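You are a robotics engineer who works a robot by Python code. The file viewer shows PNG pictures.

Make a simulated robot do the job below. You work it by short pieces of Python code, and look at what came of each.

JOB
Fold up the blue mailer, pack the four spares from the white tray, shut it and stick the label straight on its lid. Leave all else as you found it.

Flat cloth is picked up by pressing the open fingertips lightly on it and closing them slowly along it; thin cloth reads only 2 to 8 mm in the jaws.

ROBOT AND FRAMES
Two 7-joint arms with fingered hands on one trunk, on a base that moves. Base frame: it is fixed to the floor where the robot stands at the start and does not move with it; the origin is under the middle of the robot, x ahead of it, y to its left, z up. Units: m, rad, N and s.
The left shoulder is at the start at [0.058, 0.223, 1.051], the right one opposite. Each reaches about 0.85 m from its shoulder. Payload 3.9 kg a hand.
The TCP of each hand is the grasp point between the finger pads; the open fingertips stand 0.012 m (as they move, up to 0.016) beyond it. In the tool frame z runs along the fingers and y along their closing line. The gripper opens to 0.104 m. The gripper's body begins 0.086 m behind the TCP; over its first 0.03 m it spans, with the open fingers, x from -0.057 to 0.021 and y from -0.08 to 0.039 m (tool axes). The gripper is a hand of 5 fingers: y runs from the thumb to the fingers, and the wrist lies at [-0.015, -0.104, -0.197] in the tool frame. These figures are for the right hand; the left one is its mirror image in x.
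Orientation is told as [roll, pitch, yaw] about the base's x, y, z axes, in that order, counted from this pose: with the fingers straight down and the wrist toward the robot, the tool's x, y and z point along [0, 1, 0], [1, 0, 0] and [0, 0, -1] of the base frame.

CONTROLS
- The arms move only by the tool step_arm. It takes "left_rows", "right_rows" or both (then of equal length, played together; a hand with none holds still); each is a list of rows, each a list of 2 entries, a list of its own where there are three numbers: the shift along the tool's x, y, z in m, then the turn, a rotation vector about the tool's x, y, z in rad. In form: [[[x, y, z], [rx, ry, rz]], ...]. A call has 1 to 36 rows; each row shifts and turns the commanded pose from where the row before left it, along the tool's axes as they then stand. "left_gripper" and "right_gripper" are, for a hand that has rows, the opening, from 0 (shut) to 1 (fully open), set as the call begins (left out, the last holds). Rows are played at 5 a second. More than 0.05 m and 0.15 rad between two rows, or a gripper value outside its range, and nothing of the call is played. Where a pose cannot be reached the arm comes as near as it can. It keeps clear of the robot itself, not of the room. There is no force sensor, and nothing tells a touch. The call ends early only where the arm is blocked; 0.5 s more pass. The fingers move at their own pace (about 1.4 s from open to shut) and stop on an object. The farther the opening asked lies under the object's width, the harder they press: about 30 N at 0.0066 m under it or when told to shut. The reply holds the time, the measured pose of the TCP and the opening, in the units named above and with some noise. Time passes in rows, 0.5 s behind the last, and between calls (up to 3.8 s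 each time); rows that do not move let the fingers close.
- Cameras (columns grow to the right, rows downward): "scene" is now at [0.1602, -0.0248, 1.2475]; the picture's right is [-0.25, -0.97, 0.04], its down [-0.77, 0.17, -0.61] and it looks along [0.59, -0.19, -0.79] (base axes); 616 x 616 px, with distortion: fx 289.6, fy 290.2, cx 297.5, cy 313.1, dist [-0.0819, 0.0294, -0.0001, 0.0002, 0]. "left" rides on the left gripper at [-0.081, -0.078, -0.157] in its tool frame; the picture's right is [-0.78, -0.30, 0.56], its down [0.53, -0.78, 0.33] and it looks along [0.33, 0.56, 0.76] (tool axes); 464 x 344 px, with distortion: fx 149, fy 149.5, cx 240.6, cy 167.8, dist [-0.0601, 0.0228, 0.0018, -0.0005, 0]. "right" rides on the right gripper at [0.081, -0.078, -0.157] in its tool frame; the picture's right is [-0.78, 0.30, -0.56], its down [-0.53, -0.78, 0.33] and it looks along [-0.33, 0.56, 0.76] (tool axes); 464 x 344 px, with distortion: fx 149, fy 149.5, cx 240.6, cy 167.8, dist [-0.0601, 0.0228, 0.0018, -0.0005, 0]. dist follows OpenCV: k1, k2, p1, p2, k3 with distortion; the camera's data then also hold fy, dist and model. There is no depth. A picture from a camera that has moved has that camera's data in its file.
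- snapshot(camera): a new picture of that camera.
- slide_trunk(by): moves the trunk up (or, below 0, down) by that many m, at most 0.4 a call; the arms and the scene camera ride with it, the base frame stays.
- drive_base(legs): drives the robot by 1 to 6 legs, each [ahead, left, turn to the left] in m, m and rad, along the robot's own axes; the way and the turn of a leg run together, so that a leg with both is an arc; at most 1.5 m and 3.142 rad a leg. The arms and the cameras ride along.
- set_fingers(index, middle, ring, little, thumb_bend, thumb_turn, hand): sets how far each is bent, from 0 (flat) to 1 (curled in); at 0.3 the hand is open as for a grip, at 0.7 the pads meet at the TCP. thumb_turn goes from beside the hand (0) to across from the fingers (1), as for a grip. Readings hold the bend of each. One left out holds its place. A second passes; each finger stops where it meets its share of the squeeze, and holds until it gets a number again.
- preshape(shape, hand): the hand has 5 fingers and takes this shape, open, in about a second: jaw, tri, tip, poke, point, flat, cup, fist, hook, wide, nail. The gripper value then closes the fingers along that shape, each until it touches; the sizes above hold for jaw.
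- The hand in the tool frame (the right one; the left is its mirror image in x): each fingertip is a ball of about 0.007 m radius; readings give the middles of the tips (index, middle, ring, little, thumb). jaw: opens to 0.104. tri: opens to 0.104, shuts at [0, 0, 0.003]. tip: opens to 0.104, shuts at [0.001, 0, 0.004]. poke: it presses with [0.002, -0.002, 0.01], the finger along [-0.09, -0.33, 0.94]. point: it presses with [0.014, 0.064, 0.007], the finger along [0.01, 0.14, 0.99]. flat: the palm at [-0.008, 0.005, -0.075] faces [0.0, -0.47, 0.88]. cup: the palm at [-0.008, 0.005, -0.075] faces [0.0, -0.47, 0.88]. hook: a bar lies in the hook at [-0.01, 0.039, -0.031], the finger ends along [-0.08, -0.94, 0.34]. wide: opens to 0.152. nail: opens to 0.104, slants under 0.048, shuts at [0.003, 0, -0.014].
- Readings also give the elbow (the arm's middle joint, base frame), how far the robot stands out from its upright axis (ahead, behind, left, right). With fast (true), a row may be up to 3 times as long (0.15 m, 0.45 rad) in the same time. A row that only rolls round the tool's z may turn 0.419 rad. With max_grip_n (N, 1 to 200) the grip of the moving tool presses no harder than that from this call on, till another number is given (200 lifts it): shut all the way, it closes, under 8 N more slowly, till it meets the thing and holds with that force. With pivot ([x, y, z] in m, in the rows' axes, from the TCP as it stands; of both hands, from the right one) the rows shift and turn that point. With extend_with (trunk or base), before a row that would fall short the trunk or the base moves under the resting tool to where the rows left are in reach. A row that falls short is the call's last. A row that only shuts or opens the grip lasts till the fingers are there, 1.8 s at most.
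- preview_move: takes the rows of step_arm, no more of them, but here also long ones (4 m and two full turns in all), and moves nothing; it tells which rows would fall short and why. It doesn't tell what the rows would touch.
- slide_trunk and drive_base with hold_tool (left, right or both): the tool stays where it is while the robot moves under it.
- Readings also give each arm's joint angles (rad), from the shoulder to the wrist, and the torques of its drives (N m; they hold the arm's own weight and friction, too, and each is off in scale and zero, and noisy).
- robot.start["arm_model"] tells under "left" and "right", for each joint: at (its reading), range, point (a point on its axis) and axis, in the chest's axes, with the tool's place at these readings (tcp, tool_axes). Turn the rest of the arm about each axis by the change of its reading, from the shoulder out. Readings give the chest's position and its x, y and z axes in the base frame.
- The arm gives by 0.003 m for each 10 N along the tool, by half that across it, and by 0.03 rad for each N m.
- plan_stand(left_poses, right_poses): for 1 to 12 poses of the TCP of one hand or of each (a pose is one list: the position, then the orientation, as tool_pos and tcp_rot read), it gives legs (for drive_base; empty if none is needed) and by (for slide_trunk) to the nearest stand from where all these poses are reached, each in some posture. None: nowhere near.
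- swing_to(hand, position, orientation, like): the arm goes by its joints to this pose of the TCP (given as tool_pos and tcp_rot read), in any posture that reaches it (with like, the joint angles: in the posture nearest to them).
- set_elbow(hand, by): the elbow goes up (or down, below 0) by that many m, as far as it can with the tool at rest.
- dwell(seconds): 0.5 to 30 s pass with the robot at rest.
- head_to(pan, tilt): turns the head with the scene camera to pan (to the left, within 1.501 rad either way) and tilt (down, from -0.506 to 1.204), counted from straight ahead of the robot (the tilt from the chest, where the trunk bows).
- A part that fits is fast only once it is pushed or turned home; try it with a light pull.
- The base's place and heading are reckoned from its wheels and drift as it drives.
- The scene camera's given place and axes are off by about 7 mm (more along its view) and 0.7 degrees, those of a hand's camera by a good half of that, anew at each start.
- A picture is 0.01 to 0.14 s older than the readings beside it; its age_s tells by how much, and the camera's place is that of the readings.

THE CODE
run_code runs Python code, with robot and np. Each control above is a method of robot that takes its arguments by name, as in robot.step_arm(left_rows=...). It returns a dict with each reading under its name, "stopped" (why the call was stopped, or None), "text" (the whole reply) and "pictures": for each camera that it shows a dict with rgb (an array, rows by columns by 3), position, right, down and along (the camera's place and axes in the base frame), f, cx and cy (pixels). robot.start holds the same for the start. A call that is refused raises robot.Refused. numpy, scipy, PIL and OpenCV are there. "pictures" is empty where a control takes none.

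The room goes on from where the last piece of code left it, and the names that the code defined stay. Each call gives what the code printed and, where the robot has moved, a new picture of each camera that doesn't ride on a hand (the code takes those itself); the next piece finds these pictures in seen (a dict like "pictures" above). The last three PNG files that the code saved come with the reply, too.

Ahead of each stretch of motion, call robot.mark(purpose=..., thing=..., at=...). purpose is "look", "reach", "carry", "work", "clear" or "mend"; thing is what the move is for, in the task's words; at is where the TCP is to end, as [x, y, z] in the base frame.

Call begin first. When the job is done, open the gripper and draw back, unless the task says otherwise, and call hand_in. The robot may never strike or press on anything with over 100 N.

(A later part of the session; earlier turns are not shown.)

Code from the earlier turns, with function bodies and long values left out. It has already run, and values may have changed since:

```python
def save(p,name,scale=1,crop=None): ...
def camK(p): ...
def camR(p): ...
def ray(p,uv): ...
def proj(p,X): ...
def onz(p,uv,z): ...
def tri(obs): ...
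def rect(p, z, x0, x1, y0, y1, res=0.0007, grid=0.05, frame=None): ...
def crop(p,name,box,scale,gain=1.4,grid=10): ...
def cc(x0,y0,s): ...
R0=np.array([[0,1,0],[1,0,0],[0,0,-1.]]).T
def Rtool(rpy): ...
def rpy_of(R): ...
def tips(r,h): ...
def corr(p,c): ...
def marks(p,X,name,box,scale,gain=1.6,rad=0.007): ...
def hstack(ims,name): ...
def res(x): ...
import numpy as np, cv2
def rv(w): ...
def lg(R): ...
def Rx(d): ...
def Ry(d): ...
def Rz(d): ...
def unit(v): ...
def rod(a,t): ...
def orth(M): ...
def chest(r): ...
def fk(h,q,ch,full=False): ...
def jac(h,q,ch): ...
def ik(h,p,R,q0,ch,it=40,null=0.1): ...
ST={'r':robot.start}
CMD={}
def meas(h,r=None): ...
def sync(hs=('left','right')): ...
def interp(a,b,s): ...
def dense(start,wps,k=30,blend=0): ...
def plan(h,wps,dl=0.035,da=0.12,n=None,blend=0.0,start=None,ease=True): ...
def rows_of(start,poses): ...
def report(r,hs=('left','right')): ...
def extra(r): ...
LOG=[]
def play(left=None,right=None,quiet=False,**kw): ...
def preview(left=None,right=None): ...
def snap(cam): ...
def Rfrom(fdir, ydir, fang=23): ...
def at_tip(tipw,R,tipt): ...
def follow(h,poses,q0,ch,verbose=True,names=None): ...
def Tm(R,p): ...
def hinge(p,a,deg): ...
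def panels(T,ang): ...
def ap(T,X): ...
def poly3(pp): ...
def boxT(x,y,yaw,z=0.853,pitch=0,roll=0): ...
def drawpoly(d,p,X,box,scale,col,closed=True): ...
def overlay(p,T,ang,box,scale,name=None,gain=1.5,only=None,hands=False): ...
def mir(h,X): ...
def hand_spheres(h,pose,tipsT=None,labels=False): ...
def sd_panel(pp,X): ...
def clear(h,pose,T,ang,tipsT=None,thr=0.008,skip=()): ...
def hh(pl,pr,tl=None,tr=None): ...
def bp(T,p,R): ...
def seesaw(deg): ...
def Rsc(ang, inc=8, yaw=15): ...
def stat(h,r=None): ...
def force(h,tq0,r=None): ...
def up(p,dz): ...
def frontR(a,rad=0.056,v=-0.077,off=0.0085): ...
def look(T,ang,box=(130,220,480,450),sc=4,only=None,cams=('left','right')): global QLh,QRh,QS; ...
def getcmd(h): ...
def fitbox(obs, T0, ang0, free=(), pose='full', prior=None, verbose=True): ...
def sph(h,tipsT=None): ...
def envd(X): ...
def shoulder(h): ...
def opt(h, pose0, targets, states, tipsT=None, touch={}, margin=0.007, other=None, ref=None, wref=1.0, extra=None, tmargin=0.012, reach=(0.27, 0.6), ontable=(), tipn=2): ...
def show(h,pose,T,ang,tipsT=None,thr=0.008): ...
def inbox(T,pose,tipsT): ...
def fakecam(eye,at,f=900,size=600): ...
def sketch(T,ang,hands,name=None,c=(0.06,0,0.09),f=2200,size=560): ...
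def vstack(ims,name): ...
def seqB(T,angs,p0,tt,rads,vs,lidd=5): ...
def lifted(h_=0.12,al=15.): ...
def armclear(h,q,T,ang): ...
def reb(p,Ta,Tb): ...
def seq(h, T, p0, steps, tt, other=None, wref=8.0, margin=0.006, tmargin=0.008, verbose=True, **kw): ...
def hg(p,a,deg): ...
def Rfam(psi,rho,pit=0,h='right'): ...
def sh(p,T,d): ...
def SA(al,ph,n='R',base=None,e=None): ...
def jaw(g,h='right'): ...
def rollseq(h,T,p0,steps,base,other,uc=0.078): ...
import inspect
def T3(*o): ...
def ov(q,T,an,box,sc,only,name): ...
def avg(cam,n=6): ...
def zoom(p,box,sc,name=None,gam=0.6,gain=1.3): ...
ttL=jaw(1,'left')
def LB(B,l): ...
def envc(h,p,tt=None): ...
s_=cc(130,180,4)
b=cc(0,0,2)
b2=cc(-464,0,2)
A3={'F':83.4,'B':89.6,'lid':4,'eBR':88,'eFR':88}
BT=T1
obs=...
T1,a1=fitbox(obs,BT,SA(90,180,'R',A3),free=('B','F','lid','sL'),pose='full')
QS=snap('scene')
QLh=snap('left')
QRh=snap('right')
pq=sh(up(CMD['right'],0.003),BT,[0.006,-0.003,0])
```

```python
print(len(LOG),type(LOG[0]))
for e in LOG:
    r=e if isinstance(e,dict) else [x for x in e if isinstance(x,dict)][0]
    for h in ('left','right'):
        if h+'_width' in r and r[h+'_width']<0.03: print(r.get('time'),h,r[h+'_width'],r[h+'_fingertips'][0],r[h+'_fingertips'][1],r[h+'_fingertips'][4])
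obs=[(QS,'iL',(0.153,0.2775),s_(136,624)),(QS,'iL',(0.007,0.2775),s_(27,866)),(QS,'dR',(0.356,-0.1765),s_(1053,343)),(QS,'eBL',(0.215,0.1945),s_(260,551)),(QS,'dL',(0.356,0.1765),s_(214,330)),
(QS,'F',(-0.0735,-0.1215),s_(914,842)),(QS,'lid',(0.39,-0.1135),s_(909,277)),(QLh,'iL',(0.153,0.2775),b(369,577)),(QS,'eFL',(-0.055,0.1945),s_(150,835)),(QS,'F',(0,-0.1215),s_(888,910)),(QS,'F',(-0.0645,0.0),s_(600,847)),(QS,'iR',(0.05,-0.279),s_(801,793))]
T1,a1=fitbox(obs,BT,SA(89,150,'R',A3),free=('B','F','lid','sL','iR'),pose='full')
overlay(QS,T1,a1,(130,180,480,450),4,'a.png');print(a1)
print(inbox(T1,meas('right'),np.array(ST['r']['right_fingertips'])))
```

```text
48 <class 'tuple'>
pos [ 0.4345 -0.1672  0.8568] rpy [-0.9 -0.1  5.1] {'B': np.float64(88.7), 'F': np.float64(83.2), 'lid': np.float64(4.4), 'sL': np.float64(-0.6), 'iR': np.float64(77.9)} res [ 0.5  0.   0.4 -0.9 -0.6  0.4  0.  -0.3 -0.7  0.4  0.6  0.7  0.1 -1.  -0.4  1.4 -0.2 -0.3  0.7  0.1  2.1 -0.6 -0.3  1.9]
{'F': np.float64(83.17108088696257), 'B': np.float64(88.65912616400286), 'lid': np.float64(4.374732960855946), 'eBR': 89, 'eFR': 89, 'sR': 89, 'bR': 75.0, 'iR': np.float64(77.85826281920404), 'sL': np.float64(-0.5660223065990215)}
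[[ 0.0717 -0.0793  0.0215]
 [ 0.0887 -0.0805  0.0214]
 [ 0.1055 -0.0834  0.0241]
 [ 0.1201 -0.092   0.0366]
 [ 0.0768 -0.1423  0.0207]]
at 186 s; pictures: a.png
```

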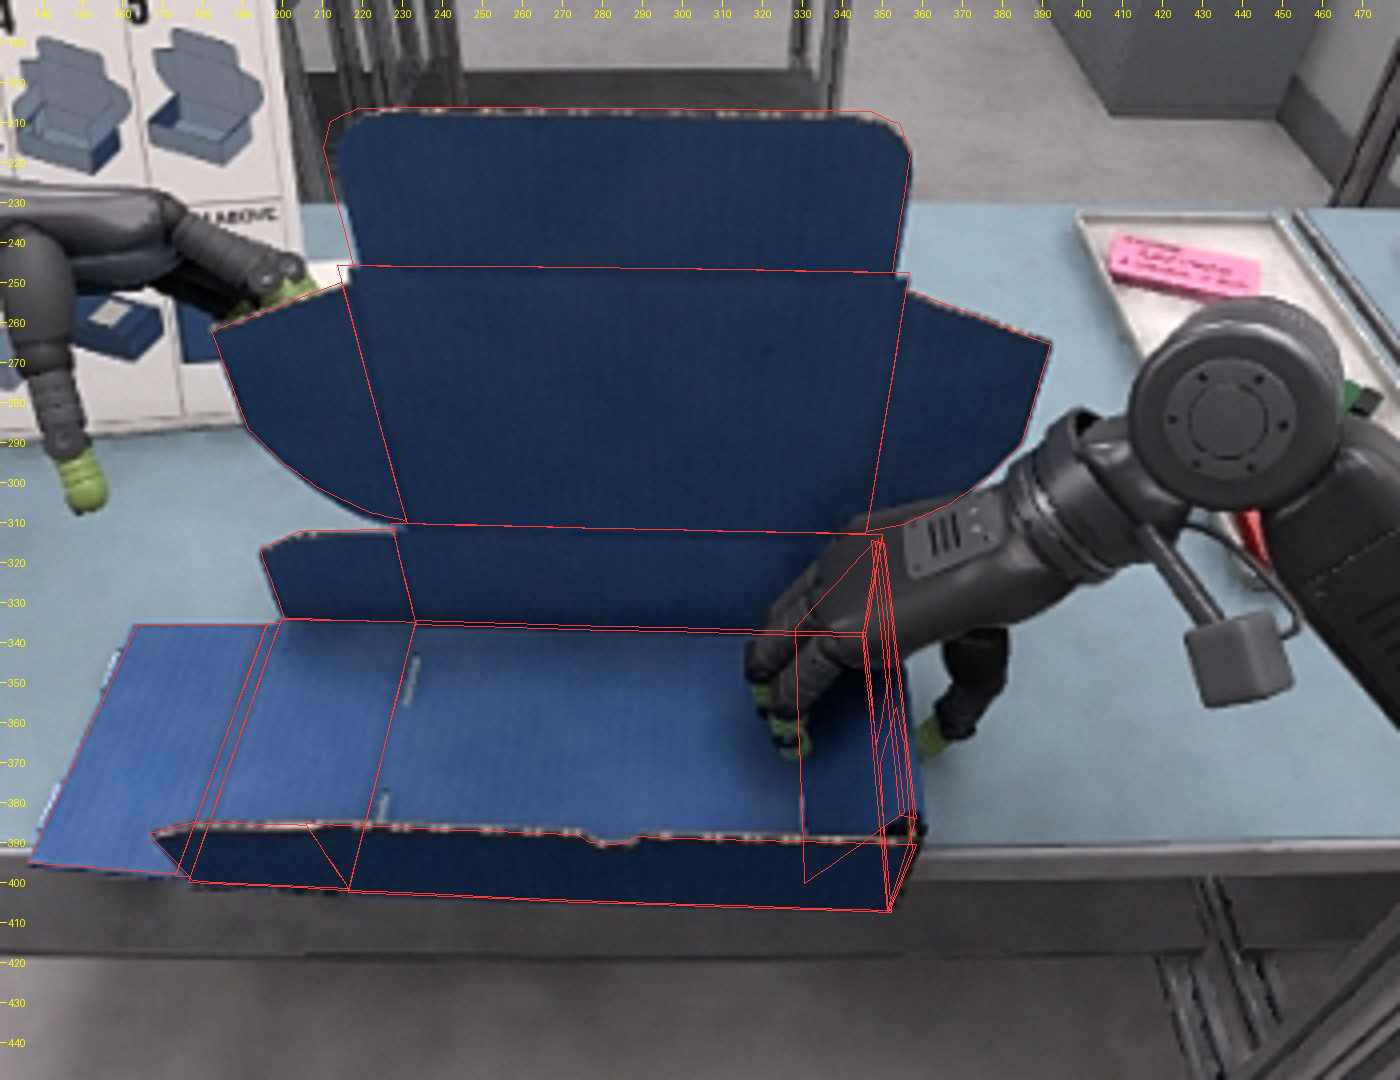

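```python
print([type(x) for x in LOG[-1]], LOG[-1][1] if len(str(LOG[-1][1]))<300 else '')
for e in LOG[-3:]: print(str(e)[:700])
r=robot.snapshot(camera='scene');print(r['text'][:900])
```

```text
[<class 'dict'>, <class 'dict'>] 
({'left': (array([0.546 , 0.0191, 1.0245]), array([[ 0.4999,  0.7508, -0.4316],
       [ 0.4592, -0.6524, -0.603 ],
       [-0.7343,  0.1032, -0.6709]])), 'right': (array([ 0.5161, -0.2746,  0.8733]), array([[-0.9973, -0.0734, -0.0013],
       [-0.0734,  0.9971,  0.0174],
       [ 0.    ,  0.0175, -0.9998]]))}, {'stopped': None, 'text': "time: 182.8\nleft_tool_pos: [0.5453, 0.0197, 1.0245]\nleft_tcp_rot: [-0.829, -0.103, -0.712]\nleft_width: 0.095\nleft_shape: jaw\nleft_bend: [0.31, 0.3, 0.3, 0.31, 0.35, 0.97]\nleft_fingertips: [[-0.0061, 0.0588, 0.0018], [0.0104, 0.0588, 0.0041], [0.0267, 0.0602, -0.0011], [0.0426, 0.0571, -0.0189], [-0.0001, -0.0601, 0.0015]]\nleft_joint angles: [1.401, 0.
({'left': (array([0.546 , 0.0191, 1.0245]), array([[ 0.4999,  0.7508, -0.4316],
       [ 0.4592, -0.6524, -0.603 ],
       [-0.7343,  0.1032, -0.6709]])), 'right': (array([ 0.5161, -0.2746,  0.8793]), array([[-0.9973, -0.0734, -0.0013],
       [-0.0734,  0.9971,  0.0174],
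       [ 0.    ,  0.0175, -0.9998]]))}, {'stopped': None, 'text': "time: 184.5\nleft_tool_pos: [0.5458, 0.0201, 1.0243]\nleft_tcp_rot: [-0.832, -0.103, -0.713]\nleft_width: 0.0949\nleft_shape: jaw\nleft_bend: [0.31, 0.3, 0.3, 0.31, 0.35, 0.97]\nleft_fingertips: [[-0.0061, 0.0588, 0.0018], [0.0104, 0.0588, 0.0041], [0.0267, 0.0602, -0.0011], [0.0426, 0.0571, -0.0189], [-0.0001, -0.0601, 0.0015]]\nleft_joint angles: [1.403, 0
({'left': (array([0.546 , 0.0191, 1.0245]), array([[ 0.4999,  0.7508, -0.4316],
       [ 0.4592, -0.6524, -0.603 ],
       [-0.7343,  0.1032, -0.6709]])), 'right': (array([ 0.5223, -0.2772,  0.8823]), array([[-0.9973, -0.0734, -0.0013],
       [-0.0734,  0.9971,  0.0174],
       [ 0.    ,  0.0175, -0.9998]]))}, {'stopped': None, 'text': "time: 186.2\nleft_tool_pos: [0.5458, 0.0201, 1.0242]\nleft_tcp_rot: [-0.832, -0.103, -0.714]\nleft_width: 0.0949\nleft_shape: jaw\nleft_bend: [0.31, 0.3, 0.3, 0.31, 0.35, 0.97]\nleft_fingertips: [[-0.0061, 0.0588, 0.0018], [0.0104, 0.0588, 0.0041], [0.0267, 0.0602, -0.0011], [0.0426, 0.0571, -0.0189], [-0.0001, -0.0601, 0.0015]]\nleft_joint angles: [1.403, 0
taken
at 188 s; pictures: none, as the robot has not moved
```

```python
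for c_,r_ in LOG:
    for h in ('left','right'):
        if h+'_width' in r_ and r_[h+'_width']<0.03: print(r_.get('time'),h,r_[h+'_width'],r_[h+'_fingertips'][0],r_[h+'_fingertips'][1],r_[h+'_fingertips'][4])
print(r.keys())
QS=snap('scene');zoom(QS,(300,340,370,420),14,'c.png')
```

```text
66.0 left 0.0001 [-0.0062, 0.0047, 0.006] [0.0108, 0.0057, 0.0026] [0.0002, -0.0085, 0.0051]
68.4 left 0.0001 [-0.0047, 0.007, 0.0047] [0.0107, 0.0049, 0.0029] [0.0006, -0.0059, 0.0031]
69.9 left 0.0001 [-0.0073, 0.007, 0.0048] [0.0107, 0.0049, 0.0029] [-0.002, -0.0063, 0.0031]
71.3 left 0.0001 [-0.0073, 0.007, 0.0048] [0.0107, 0.0049, 0.0029] [-0.002, -0.0063, 0.0031]
73.5 left 0.0001 [-0.0059, 0.0055, 0.0049] [0.0095, 0.0048, 0.0044] [-0.0001, -0.0067, 0.0023]
74.5 left 0.0001 [-0.0059, 0.0055, 0.0049] [0.0109, 0.0062, 0.0026] [0.0001, -0.0087, 0.0045]
179.8 right 0.0244 [0.0061, 0.0198, 0.0033] [-0.011, 0.0209, 0.0018] [0.0008, 0.0014, -0.0026]
182.8 right 0.0159 [0.0063, 0.016, 0.0035] [-0.0114, 0.0164, 0.002] [0.0007, -0.001, 0.0002]
dict_keys(['stopped', 'text', 'taken', 'pictures'])
at 190 s; pictures: c.png
```

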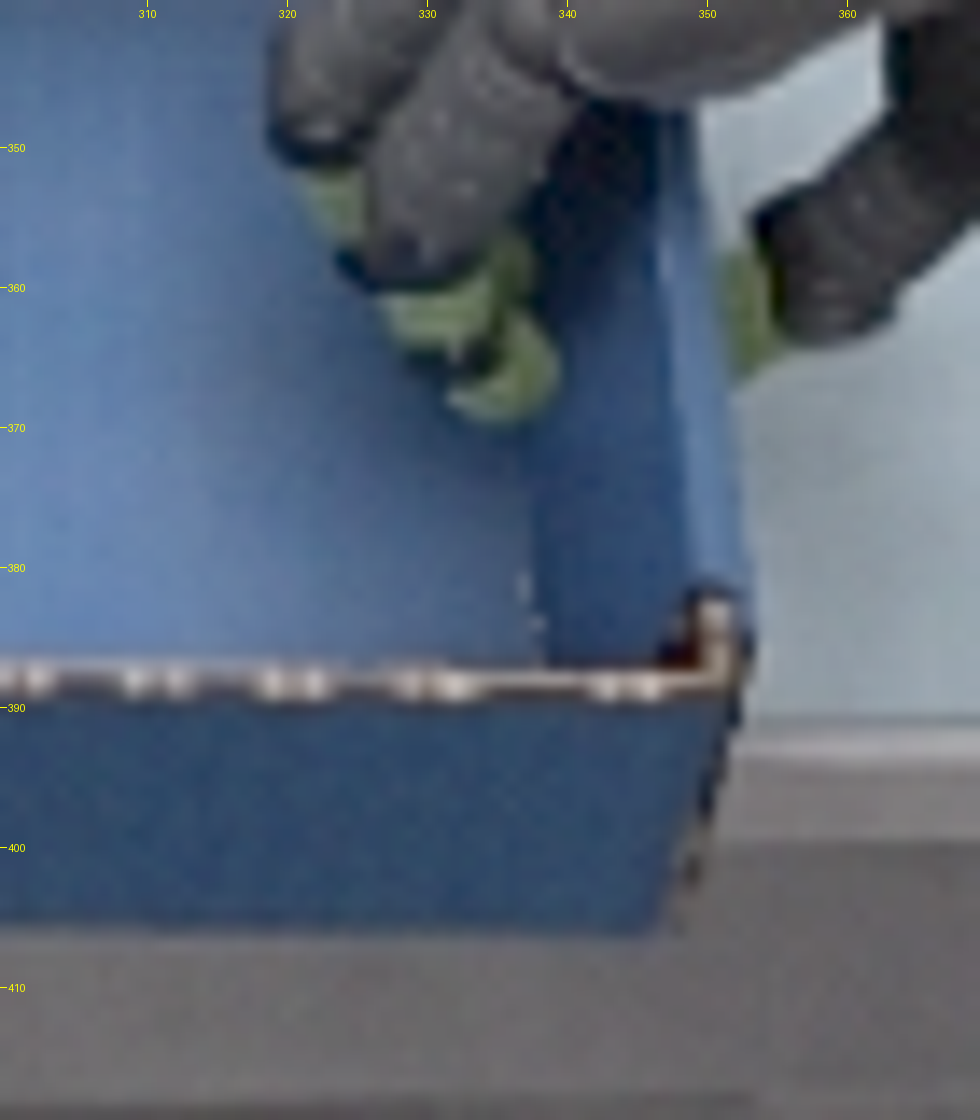

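```python
r=robot.preview_move(right_rows=[[[0,0,0],[0,0,0]]]);k=[k for k in r if k.startswith('right fingertips')][0];FT=np.array(r[k]);print(FT)
look(BT,SA(90,172,'R',A3),box=(130,180,480,450))
zoom(QS,(300,340,370,420),14,'c.png')
```

```text
[[ 0.514 -0.256  0.879]
 [ 0.531 -0.251  0.879]
 [ 0.547 -0.252  0.883]
 [ 0.561 -0.236  0.894]
 [ 0.522 -0.279  0.882]]
at 192 s; pictures: scene, a.png, b.png, c.png
```

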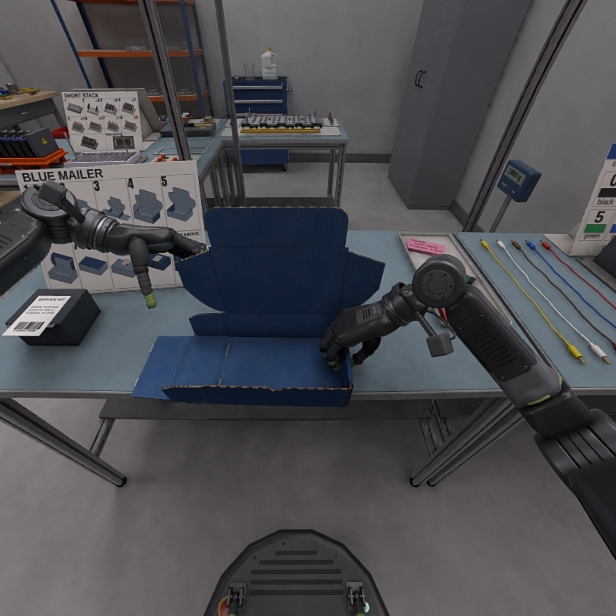

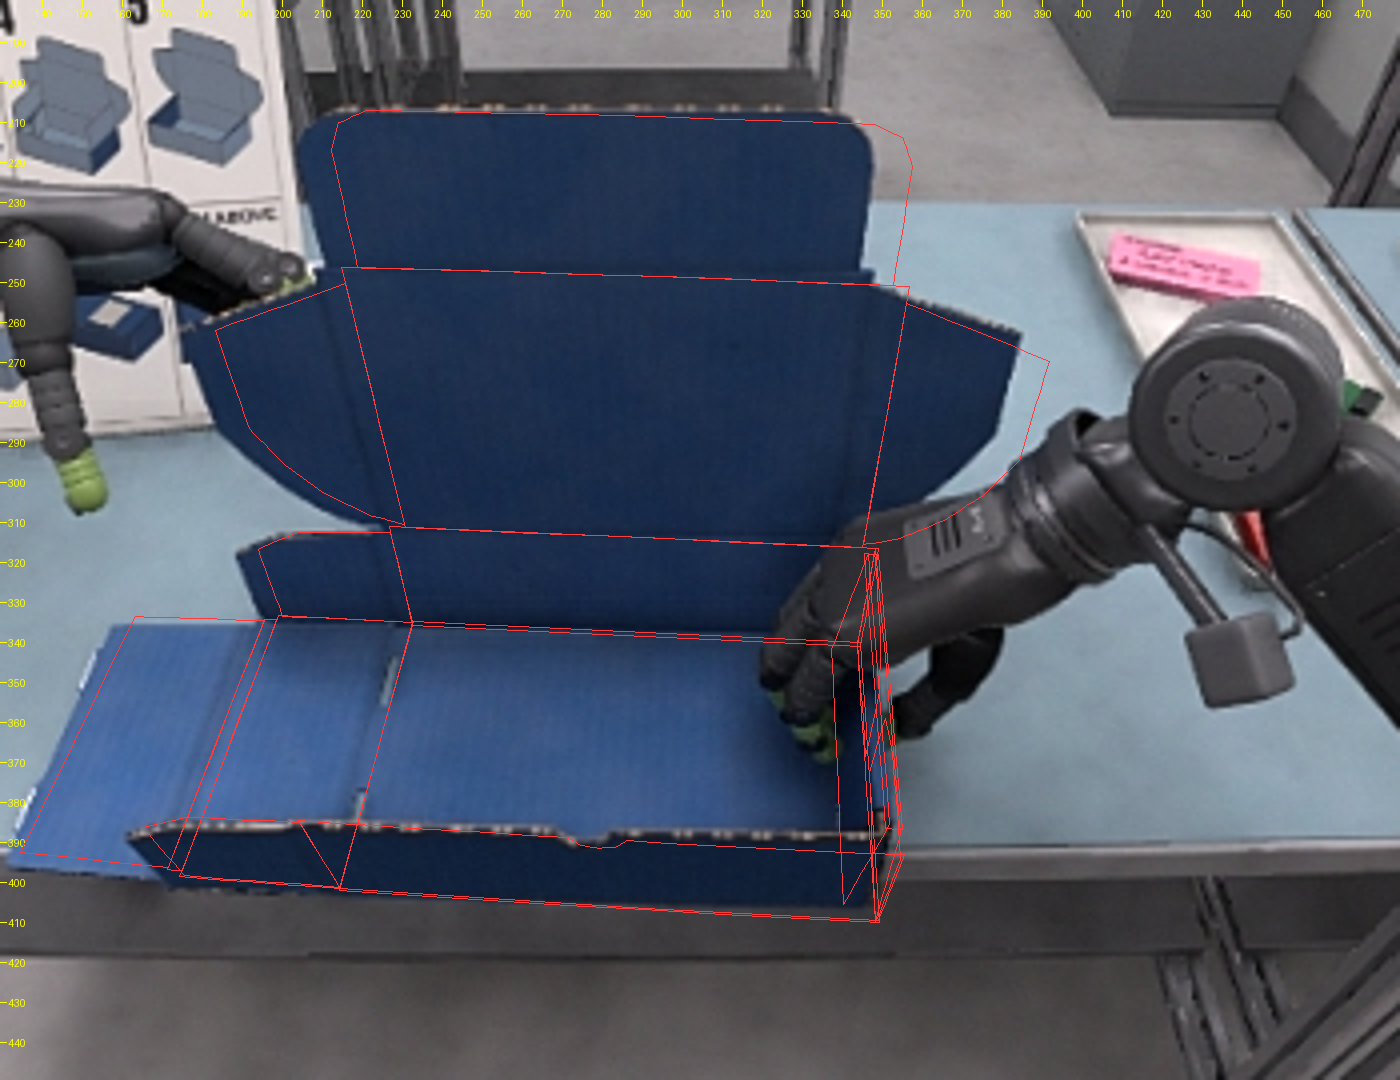

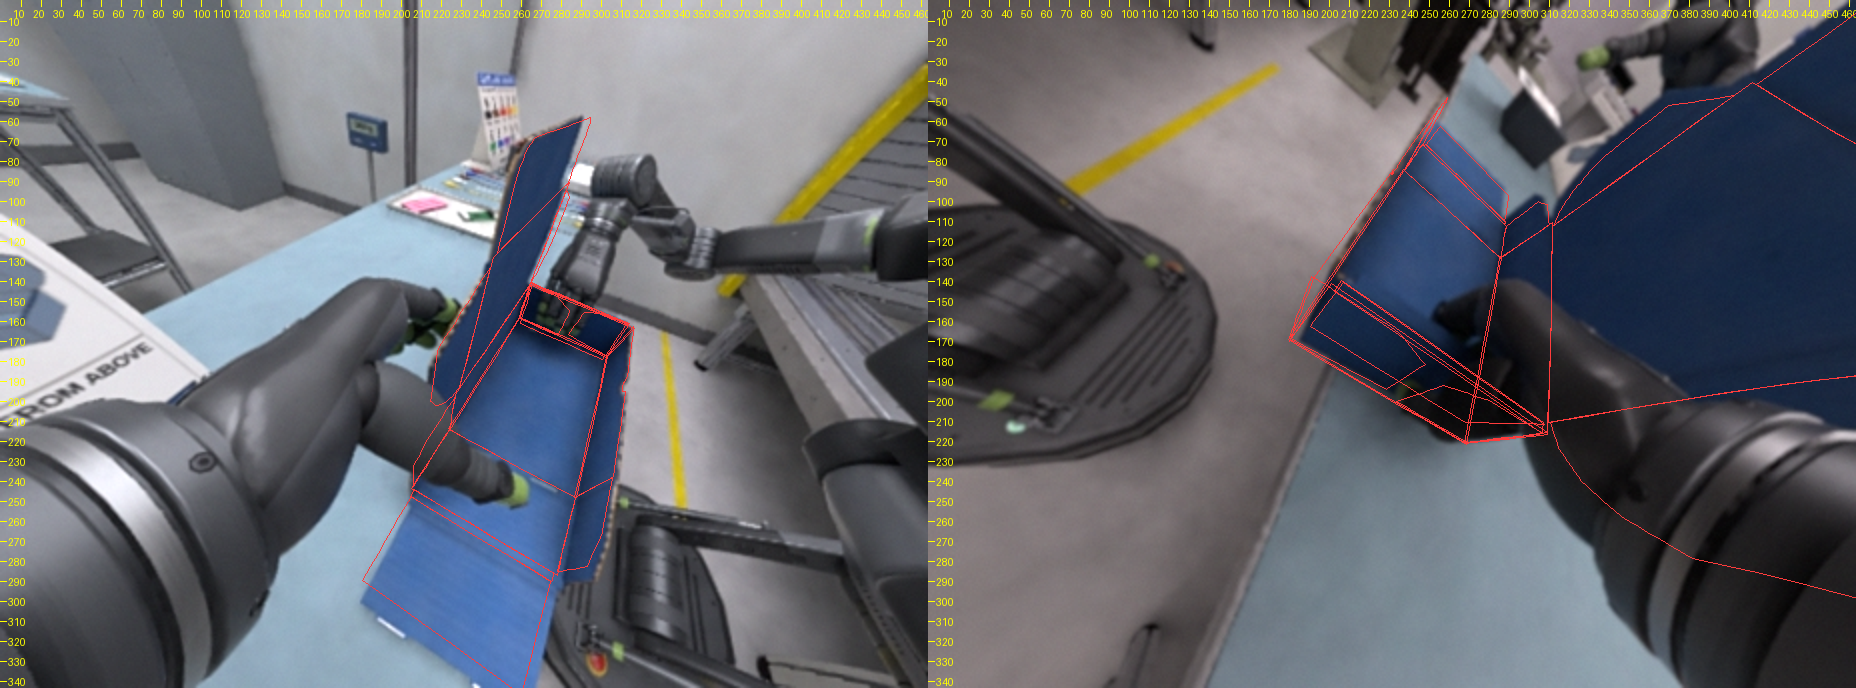

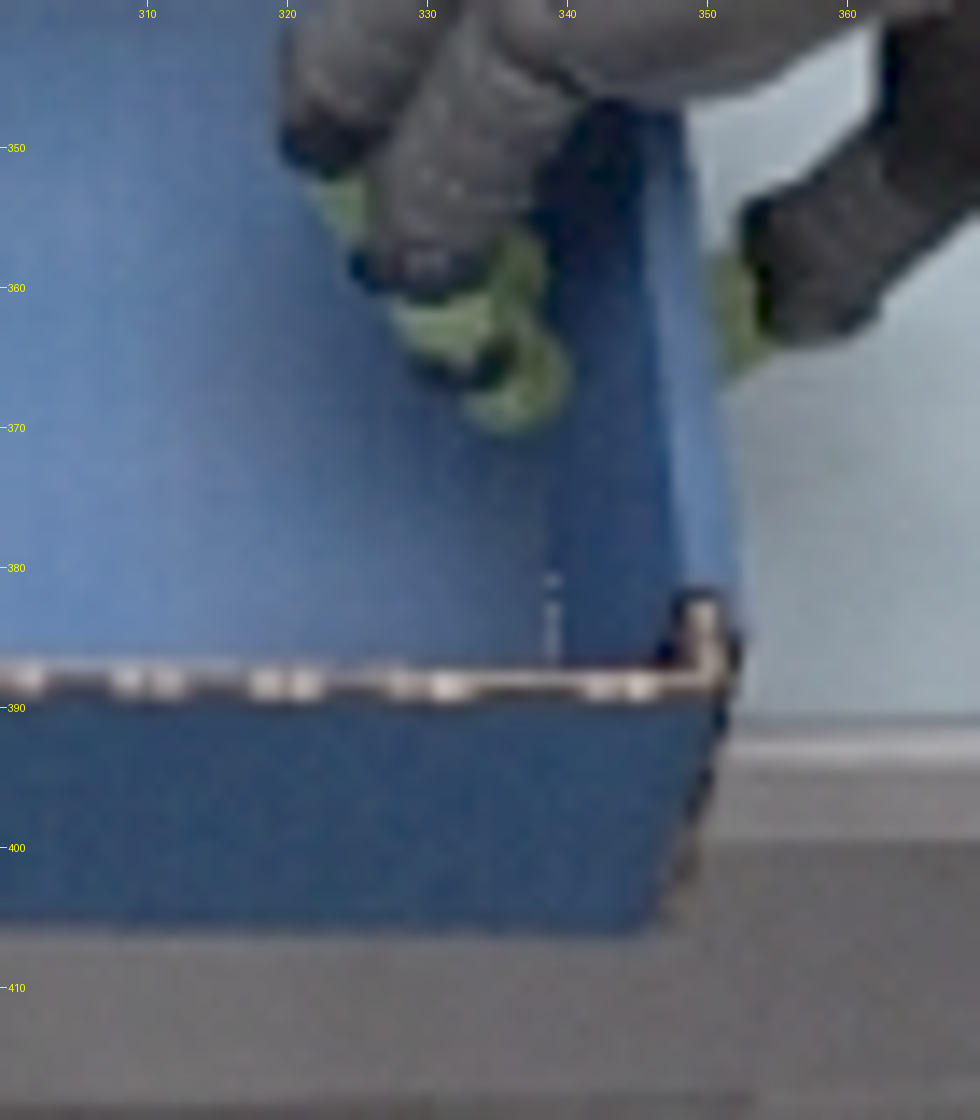

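```python
c=cc(300,340,14)
obs=[(QS,'iL',(0.153,0.2775),s_(110,625)),(QS,'iL',(0.007,0.2775),s_(5,867)),(QS,'dR',(0.356,-0.1765),s_(1022,334)),(QS,'eBL',(0.215,0.1945),s_(235,553)),(QS,'dL',(0.356,0.1765),s_(180,331)),
(QS,'F',(-0.0735,-0.1215),c(716,688)),(QS,'lid',(0.39,-0.1135),s_(875,271)),(QLh,'iL',(0.153,0.2775),b(360,601)),(QS,'eFL',(-0.055,0.1945),s_(125,835)),(QS,'F',(0,-0.1215),c(660,935)),(QS,'F',(-0.0645,0.0),s_(584,846)),(QLh,'F',(-0.0735,-0.1215),b(633,328)),(QRh,'F',(0,-0.1215),b2(1292,341))]
T1,a1=fitbox(obs,BT,SA(90,174,'R',A3),free=('B','F','lid','sL'),pose='full')
print(np.round(ap(np.linalg.inv(T1),FT),4))
hstack([overlay(QS,T1,a1,(290,320,380,420),8,gain=2.2),overlay(QRh,T1,a1,(170,110,290,230),7,gain=2.2)],'a.png')
zoom(QRh,(170,110,250,190),12,'b.png')
for uv in (c(668,500),c(735,500),c(655,250),c(700,250)):
    print(np.round(onz(QS,uv,0.8533+0.083),4),np.round(ap(np.linalg.inv(T1),onz(QS,uv,0.8533+0.083)),4))
```

```text
pos [ 0.4338 -0.157   0.8534] rpy [-0.8 -1.7  5.9] {'B': np.float64(87.4), 'F': np.float64(86.3), 'lid': np.float64(3.7), 'sL': np.float64(0.6)} res [ 0.3 -0.3 -0.3  0.4 -0.6  1.  -0.3 -0.3  0.1  0.3  0.8  0.7  0.5 -1.   0.5 -0.6  0.5  0.9 -0.7  0.5 -0.1 -0.6 -1.2 -0.8  4.3 -1.7]
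[[ 0.0703 -0.1071  0.0221]
 [ 0.0877 -0.1039  0.0216]
 [ 0.1036 -0.1066  0.0251]
 [ 0.1195 -0.0923  0.0358]
 [ 0.0759 -0.1309  0.0246]]
[ 0.4601 -0.2691  0.9363] [ 0.017  -0.1154  0.0808]
[ 0.4611 -0.2767  0.9363] [ 0.0172 -0.1231  0.0807]
[ 0.4953 -0.2669  0.9363] [ 0.0522 -0.1169  0.0798]
[ 0.496  -0.2724  0.9363] [ 0.0523 -0.1224  0.0797]
at 192 s; pictures: a.png, b.png
```

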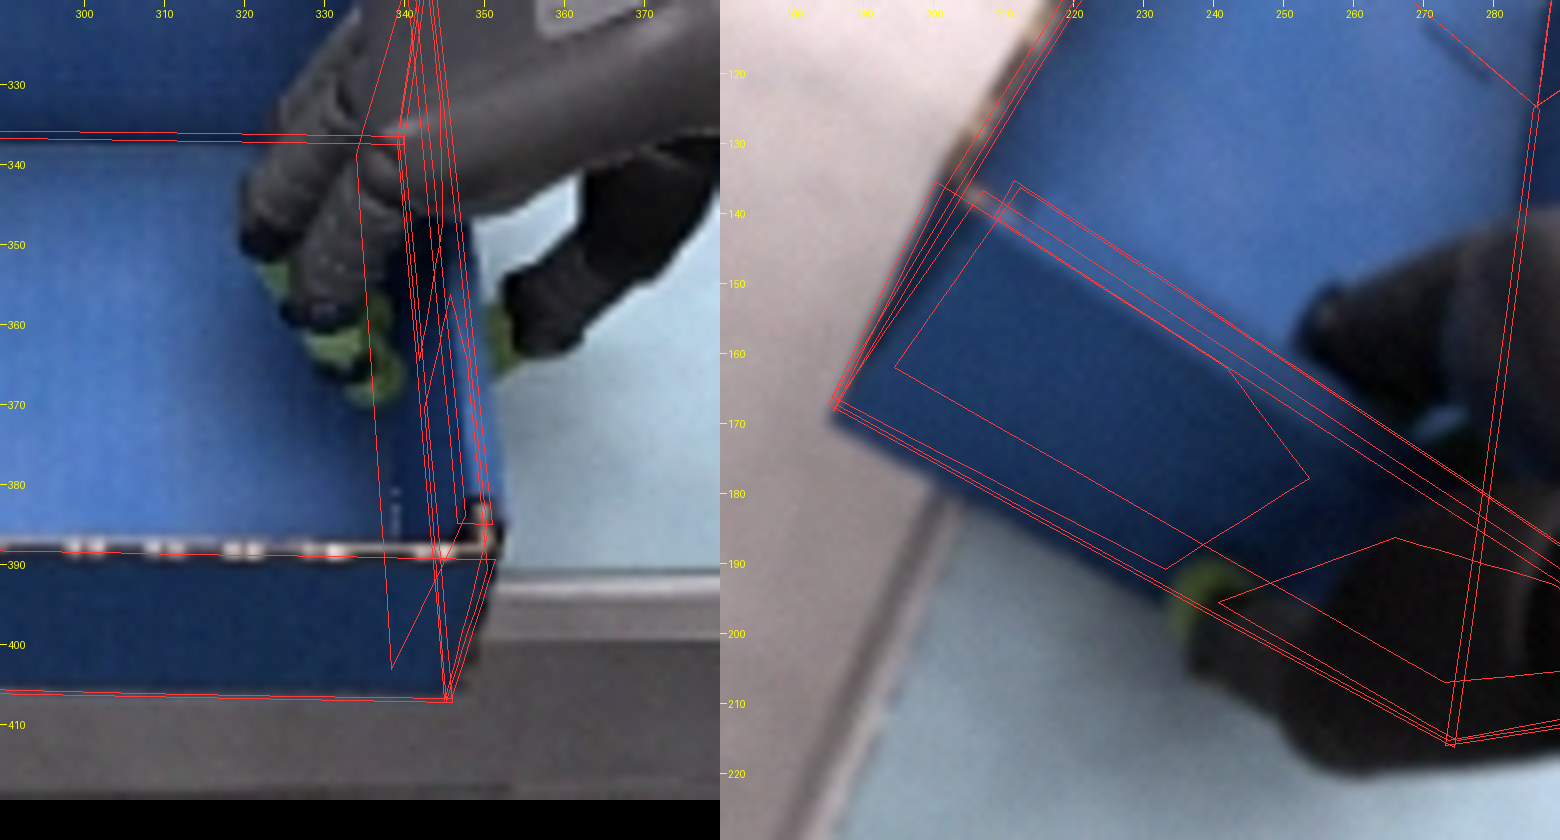

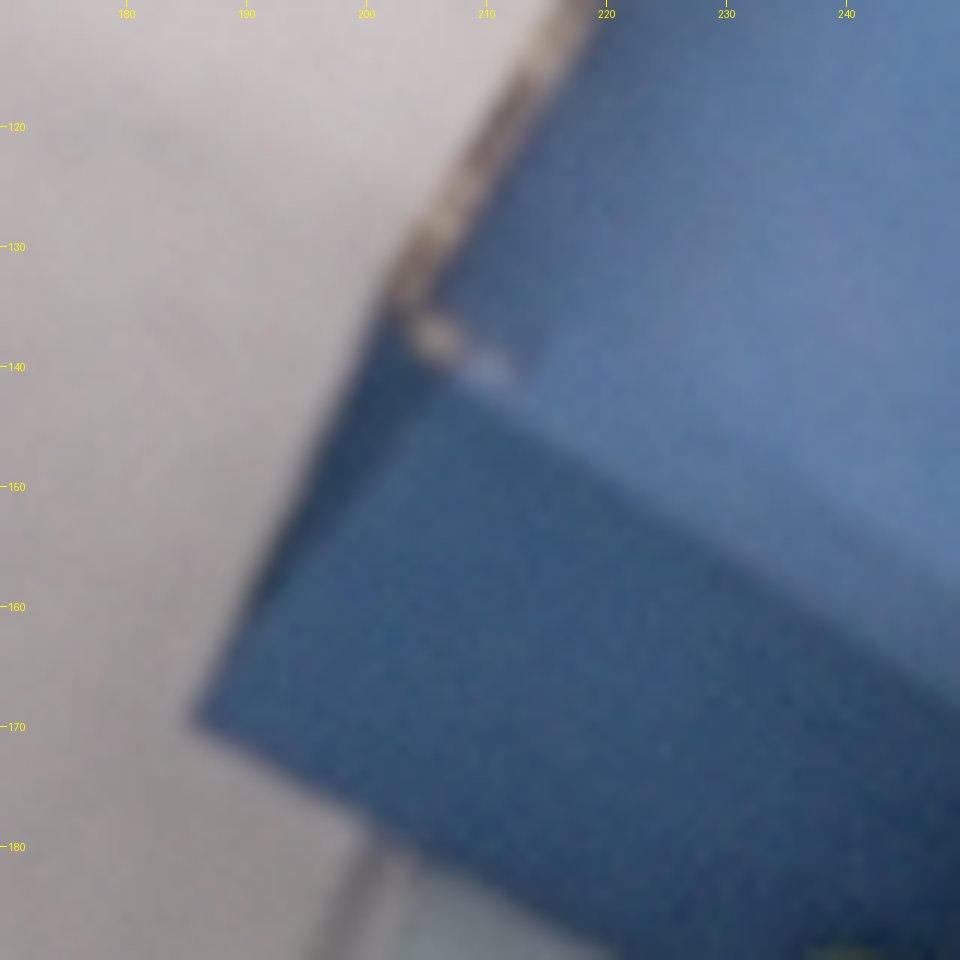

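```python
BT=boxT(0.4338,-0.157,5.9,0.8533);iB=np.linalg.inv(BT)
ttR=np.array([CMD['right'][1].T@(x-CMD['right'][0]) for x in FT])
anR=SA(90,175,'R',dict(A3,B=88,lid=2,F=84.5))
print(np.round(ap(iB,onz(QS,c(700,500),0.935)),4),np.round(ap(iB,onz(QS,c(678,250),0.935)),4))
for yaw in (0,-12,-25):
  for pit in (24,30):
    g=0.28;tt=jaw(g,'left')
    R=Rz(yaw)@Ry(-pit)@R0
    # choose u so that the thumb's middle is at u=-0.0095
    p=bp(BT,*at_tip([0.03,-0.1185,0.084],R,tt[0]))
    X=inbox(BT,p,tt);p=sh(p,BT,[-0.0095-X[4,0],0,0]);X=inbox(BT,p,tt)
    print(yaw,pit,X[[0,1,2,4]].tolist(),hh(p,CMD['right'],tt,ttR),show('left',p,BT,anR,tt))
```

```text
[ 0.0156 -0.1181  0.0817] [ 0.0509 -0.1187  0.0817]
0 24 [[0.030956569506127407, -0.11850000000000002, 0.08400000000000007], [0.03107045576618861, -0.1015, 0.08374420727186016], [0.030357054651528048, -0.08521999999999999, 0.08780512574550636], [-0.009500000000000008, -0.11250000000000007, 0.06708221102519962]] ('f1', 'palm', 18) F:t -5 eFR:t 1 sR:f0 2 bR:f0 2 iR:f0 2
0 30 [[0.02896655370190976, -0.11849999999999991, 0.08399999999999996], [0.029106553701909788, -0.1014999999999999, 0.08375751288694033], [0.02797257910569423, -0.08521999999999993, 0.08772161450207805], [-0.009500000000000008, -0.11249999999999996, 0.06294602540378447]] ('f1', 'palm', 23) F:t -4 eFR:t 1 sR:f0 2 bR:f0 2 iR:f0 2
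-12 24 [[0.028825026251432462, -0.11849999999999991, 0.08400000000000007], [0.03247092256736983, -0.1018951690724155, 0.08374420727186016], [0.03515791330521684, -0.0858226017004888, 0.08780512574550636], [-0.009500000000000008, -0.10421972062489196, 0.06708221102519962]] ('f1', 'palm', 17) F:t -5 eFR:f0 5 sR:f0 2 bR:f0 2 iR:f0 2
-12 30 [[0.026878497067114593, -0.11850000000000002, 0.08399999999999996], [0.03054993647511922, -0.10190059842423979, 0.08375751288694033], [0.032825544271050944, -0.08574058890864986, 0.08772161450207805], [-0.009500000000000008, -0.10463346817550098, 0.06294602540378447]] ('f1', 'palm', 21) F:t -4 eFR:f0 5 sR:f0 2 bR:f0 2 iR:f0 2
-25 24 [[0.024630394409748513, -0.11850000000000002, 0.08400000000000007], [0.03191812086367035, -0.10314089803364015, 0.08374420727186016], [0.03815178517931139, -0.08808471092168177, 0.08780512574550636], [-0.00950000000000012, -0.09596446819710872, 0.06708221102519962]] ('f2', 'palm', 15) F:t -5 eFR:f0 5 sR:f0 2 bR:f0 2 iR:f0 2
-25 30 [[0.02282682759006016, -0.11849999999999997, 0.08399999999999996], [0.030138221129837106, -0.10315193417702065, 0.08375751288694033], [0.035990716424123825, -0.08791800503135319, 0.08772161450207805], [-0.009500000000000008, -0.09680548521712365, 0.06294602540378447]] ('f2', 'p0', 18) F:t -4 eFR:f0 5 sR:f0 2 bR:f0 2 iR:f0 2
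at 192 s; pictures: none, as the robot has not moved
```

```python
g=0.28;tt=jaw(g,'left');Rp=Rz(-15)@Ry(-28)@R0
pp=bp(BT,*at_tip([0.026,-0.1185,0.084],Rp,tt[0]));print(inbox(BT,pp,tt))
hov=sh(pp,BT,[-0.014,0,0.016])
ex=sh(CMD['left'],BT,[0.004,0.075,0.0]);print(np.round(ap(iB,CMD['left'][0]),3),inbox(BT,ex,ttL))
pe=plan('left',[ex],dl=0.03)
for p in pe: print(np.round(ap(iB,p[0]),3),show('left',p,BT,anR,ttL,thr=0.012),round(envc('left',p,ttL),3))
m1=(ap(BT,[0.05,0.22,0.16]),interp(ex,hov,0.35)[1]);m2=(ap(BT,[-0.01,0.0,0.135]),interp(ex,hov,0.85)[1]);m3=sh(hov,BT,[-0.004,0.015,0.018])
pt=plan('left',[m1,m2,m3,hov],dl=0.042,da=0.12,blend=0.04,start=ex)
for p in pt: print(np.round(ap(iB,p[0]),3),show('left',p,BT,anR,tt,thr=0.012),round(envc('left',p,tt),3),hh(p,CMD['right'],tt,ttR))
preview(left=pe+pt+[pp]);
```

```text
[[ 0.026  -0.1185  0.084 ]
 [ 0.0305 -0.1021  0.0838]
 [ 0.0338 -0.0861  0.0878]
 [ 0.0327 -0.0703  0.0986]
 [-0.0103 -0.1026  0.0643]]
[0.13  0.164 0.171] [[0.1691 0.1917 0.1797]
 [0.1779 0.198  0.1665]
 [0.1898 0.2064 0.1568]
 [0.2052 0.2252 0.1582]
 [0.0926 0.2804 0.1637]]
[0.13  0.177 0.171] lid:f0 9 dL:f0 -4 0.065
[0.132 0.202 0.171] dL:f0 -3 0.062
[0.133 0.227 0.171] dL:f0 -0 0.06
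[0.134 0.239 0.171] dL:f0 9 0.059
[0.121 0.236 0.169]  0.078 ('f0', 'f2', 308)
[0.097 0.231 0.166]  0.109 ('f0', 'f2', 302)
[0.074 0.225 0.163]  0.14 ('f0', 'p1', 297)
[0.053 0.211 0.16 ]  0.145 ('f0', 'p1', 284)
[0.039 0.178 0.155]  0.143 ('f0', 'palm', 252)
[0.028 0.139 0.151]  0.138 ('f0', 'palm', 215)
[0.017 0.1   0.146]  0.134 ('f0', 'palm', 179)
[0.007 0.061 0.142]  0.132 ('f0', 'palm', 144)
[-0.003  0.022  0.137]  0.13 ('f0', 'palm', 112)
[-0.009 -0.017  0.13 ]  0.125 ('f0', 'palm', 81)
[-0.01  -0.057  0.12 ]  0.117 ('f0', 'palm', 54)
[-0.009 -0.095  0.106]  0.103 ('f1', 'palm', 38)
[-0.007 -0.107  0.093] F:t 12 0.091 ('f2', 'palm', 33)
left hand would fall short: row 12, 13, 14, 15, 16 (row 12: joint 4 at its end (1 is at the shoulder); short by 0.013 m and 0.035 rad; another posture of the arm reaches the last pose; with extend_with the robot looks for a place from which the rows are in reach)
left fingertips at the last pose, as now bent (base frame): [[0.504, -0.277, 0.956], [0.507, -0.26, 0.954], [0.508, -0.244, 0.958], [0.5, -0.227, 0.974], [0.4, -0.254, 0.901]]
at 194 s; pictures: scene
```

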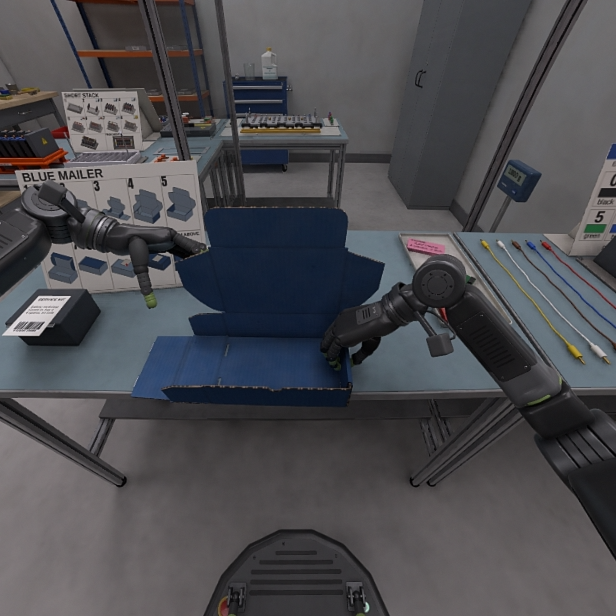

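```python
def wd(h,p):
    w=p[0]+p[1]@np.array([0.015 if h=='left' else -0.015,-0.104,-0.197]);return round(float(np.linalg.norm(w-shoulder(h))),3)
print([wd('left',p) for p in pt+[pp]])
ex=sh(CMD['left'],BT,[0.010,0.075,0.0]);pe=plan('left',[ex],dl=0.03)
Rp=Rz(-6)@Ry(-25)@R0
pp=bp(BT,*at_tip([0.029,-0.1185,0.084],Rp,tt[0]));print(inbox(BT,pp,tt),wd('left',pp))
hov=sh(pp,BT,[-0.013,0,0.016])
Rm=BT[:3,:3]@Rz(-10)@Ry(0)@R0
m1=(ap(BT,[0.07,0.21,0.15]),interp(ex,(ex[0],Rm),0.55)[1]);m2=(ap(BT,[0.04,0.03,0.125]),Rm);m3=sh(hov,BT,[0.002,0.03,0.016]);m3=(m3[0],interp(m2,m3,0.7)[1])
pt=plan('left',[m1,m2,m3,hov],dl=0.042,da=0.12,blend=0.04,start=ex)
for p in pt: print(np.round(ap(iB,p[0]),3),wd('left',p),show('left',p,BT,anR,tt,thr=0.012),round(envc('left',p,tt),3),hh(p,CMD['right'],tt,ttR))
preview(left=pe+pt+[pp]);
```

```text
[0.545, 0.499, 0.452, 0.402, 0.349, 0.302, 0.26, 0.227, 0.21, 0.215, 0.24, 0.275, 0.289, 0.302]
[[ 0.029  -0.1185  0.084 ]
 [ 0.0309 -0.1016  0.0837]
 [ 0.0318 -0.0853  0.0878]
 [ 0.0289 -0.0699  0.0989]
 [-0.0103 -0.1083  0.0664]] 0.324
[0.132 0.236 0.169] 0.557  0.066 ('f0', 'f2', 309)
[0.119 0.23  0.165] 0.524  0.084 ('f0', 'f2', 301)
[0.106 0.225 0.161] 0.49  0.103 ('f0', 'f2', 295)
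[0.093 0.219 0.157] 0.456  0.122 ('f0', 'f2', 288)
[0.079 0.213 0.153] 0.422  0.136 ('f0', 'f2', 282)
[0.069 0.193 0.148] 0.386  0.133 ('f0', 'f1', 263)
[0.061 0.157 0.143] 0.351  0.13 ('f0', 'f1', 228)
[0.055 0.119 0.137] 0.326  0.126 ('f0', 'p1', 191)
[0.048 0.08  0.132] 0.312  0.121 ('f0', 'p1', 155)
[0.041 0.042 0.127] 0.307  0.117 ('f0', 'p0', 118)
[0.03  0.005 0.122] 0.3  0.113 ('f0', 'palm', 83)
[ 0.016 -0.032  0.117] 0.293  0.11 ('f0', 'palm', 53)
[ 0.004 -0.068  0.111] 0.294  0.106 ('f0', 'palm', 34)
[-0.004 -0.099  0.1  ] 0.306  0.098 ('f1', 'palm', 33)
[-0.004 -0.11   0.094] 0.314 F:t 12 0.093 ('f1', 'palm', 32)
every row is in reach
left fingertips at the last pose, as now bent (base frame): [[0.508, -0.272, 0.955], [0.509, -0.255, 0.953], [0.507, -0.239, 0.956], [0.497, -0.223, 0.973], [0.4, -0.266, 0.905]]
at 196 s; pictures: scene
```

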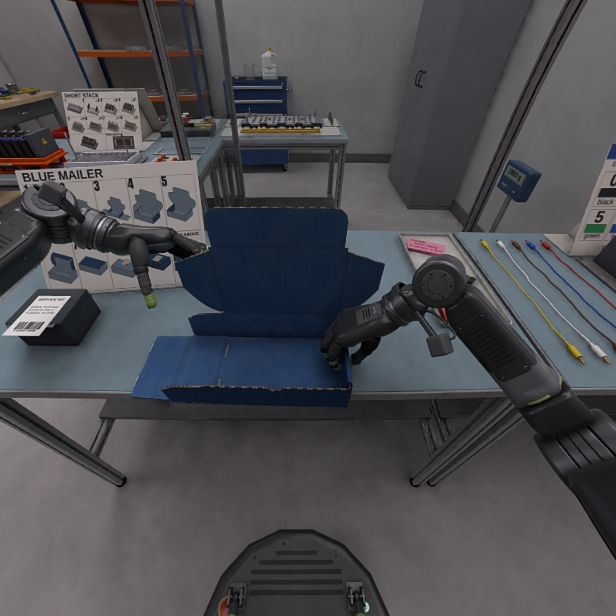

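```python
robot.mark(purpose='mend',thing='top of the right side wall of the blue mailer, to press its tabs into the slots',at=[float(x) for x in pp[0]])
play(left=pe+pt[:2],right=plan('right',[up(CMD['right'],-0.004)],n=len(pe)+2))
play(left=pt[2:],left_gripper=g)
stat('left');stat('right');print(ST['r']['right_fingertips'])
look(BT,anR,box=(200,230,450,450),sc=5)
print(inbox(BT,meas('left'),np.array(ST['r']['left_fingertips'])))
print(inbox(BT,meas('right'),np.array(ST['r']['right_fingertips'])))
```

```text
left pos [0.5264 0.0832 1.0183] err mm [-2.2 -1.   0.1] rot err [-0.003  0.003 -0.001] w 0.0956 q [1.422, 1.016, -1.173, 1.316, 2.286, -1.367, -0.283]
right pos [ 0.5232 -0.2785  0.8788] err mm [ 0.9 -1.3  0.5] rot err [-0.001 -0.     0.001] w 0.0148 q [0.85, 0.578, -0.658, 1.805, 1.396, -1.517, -0.642]
left pos [ 0.4428 -0.2675  0.9462] err mm [ 2.  -0.3 -1.4] rot err [ 0.004 -0.001  0.003] w 0.029 q [1.63, 0.005, -1.761, 2.244, 0.482, -1.967, 1.976]
left err [ 2.  -0.3 -1.4] tips z [0.9445 0.9452 0.9484 0.9607 0.9279] bend [0.59, 0.59, 0.59, 0.59, 0.59, 1.0] tq [11.05, 0.75, 6.13, 0.7, -0.88, -0.44, -0.03]
right err [ 1.6 -1.3  1.1] tips z [0.8699 0.8701 0.8724 0.8849 0.8715] bend [0.59, 0.59, 0.58, 0.47, 0.74, 1.0] tq [13.03, 3.37, 4.62, 2.36, -0.13, 0.14, -0.05]
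[[0.0061, 0.0203, 0.0029], [-0.0119, 0.0227, 0.0027], [-0.0283, 0.0234, 0.0004], [-0.0417, 0.0386, -0.0118], [0.0, 0.0013, 0.0009]]
[[ 0.0174 -0.1179  0.0982]
 [ 0.0196 -0.102   0.0989]
 [ 0.0198 -0.0862  0.1021]
 [ 0.0182 -0.0713  0.1144]
 [-0.0214 -0.1096  0.0816]]
[[ 0.0716 -0.1096  0.0236]
 [ 0.0896 -0.1077  0.0238]
 [ 0.106  -0.1075  0.0261]
 [ 0.1198 -0.0929  0.0386]
 [ 0.0772 -0.1288  0.0252]]
at 202 s; pictures: scene, a.png, b.png
```

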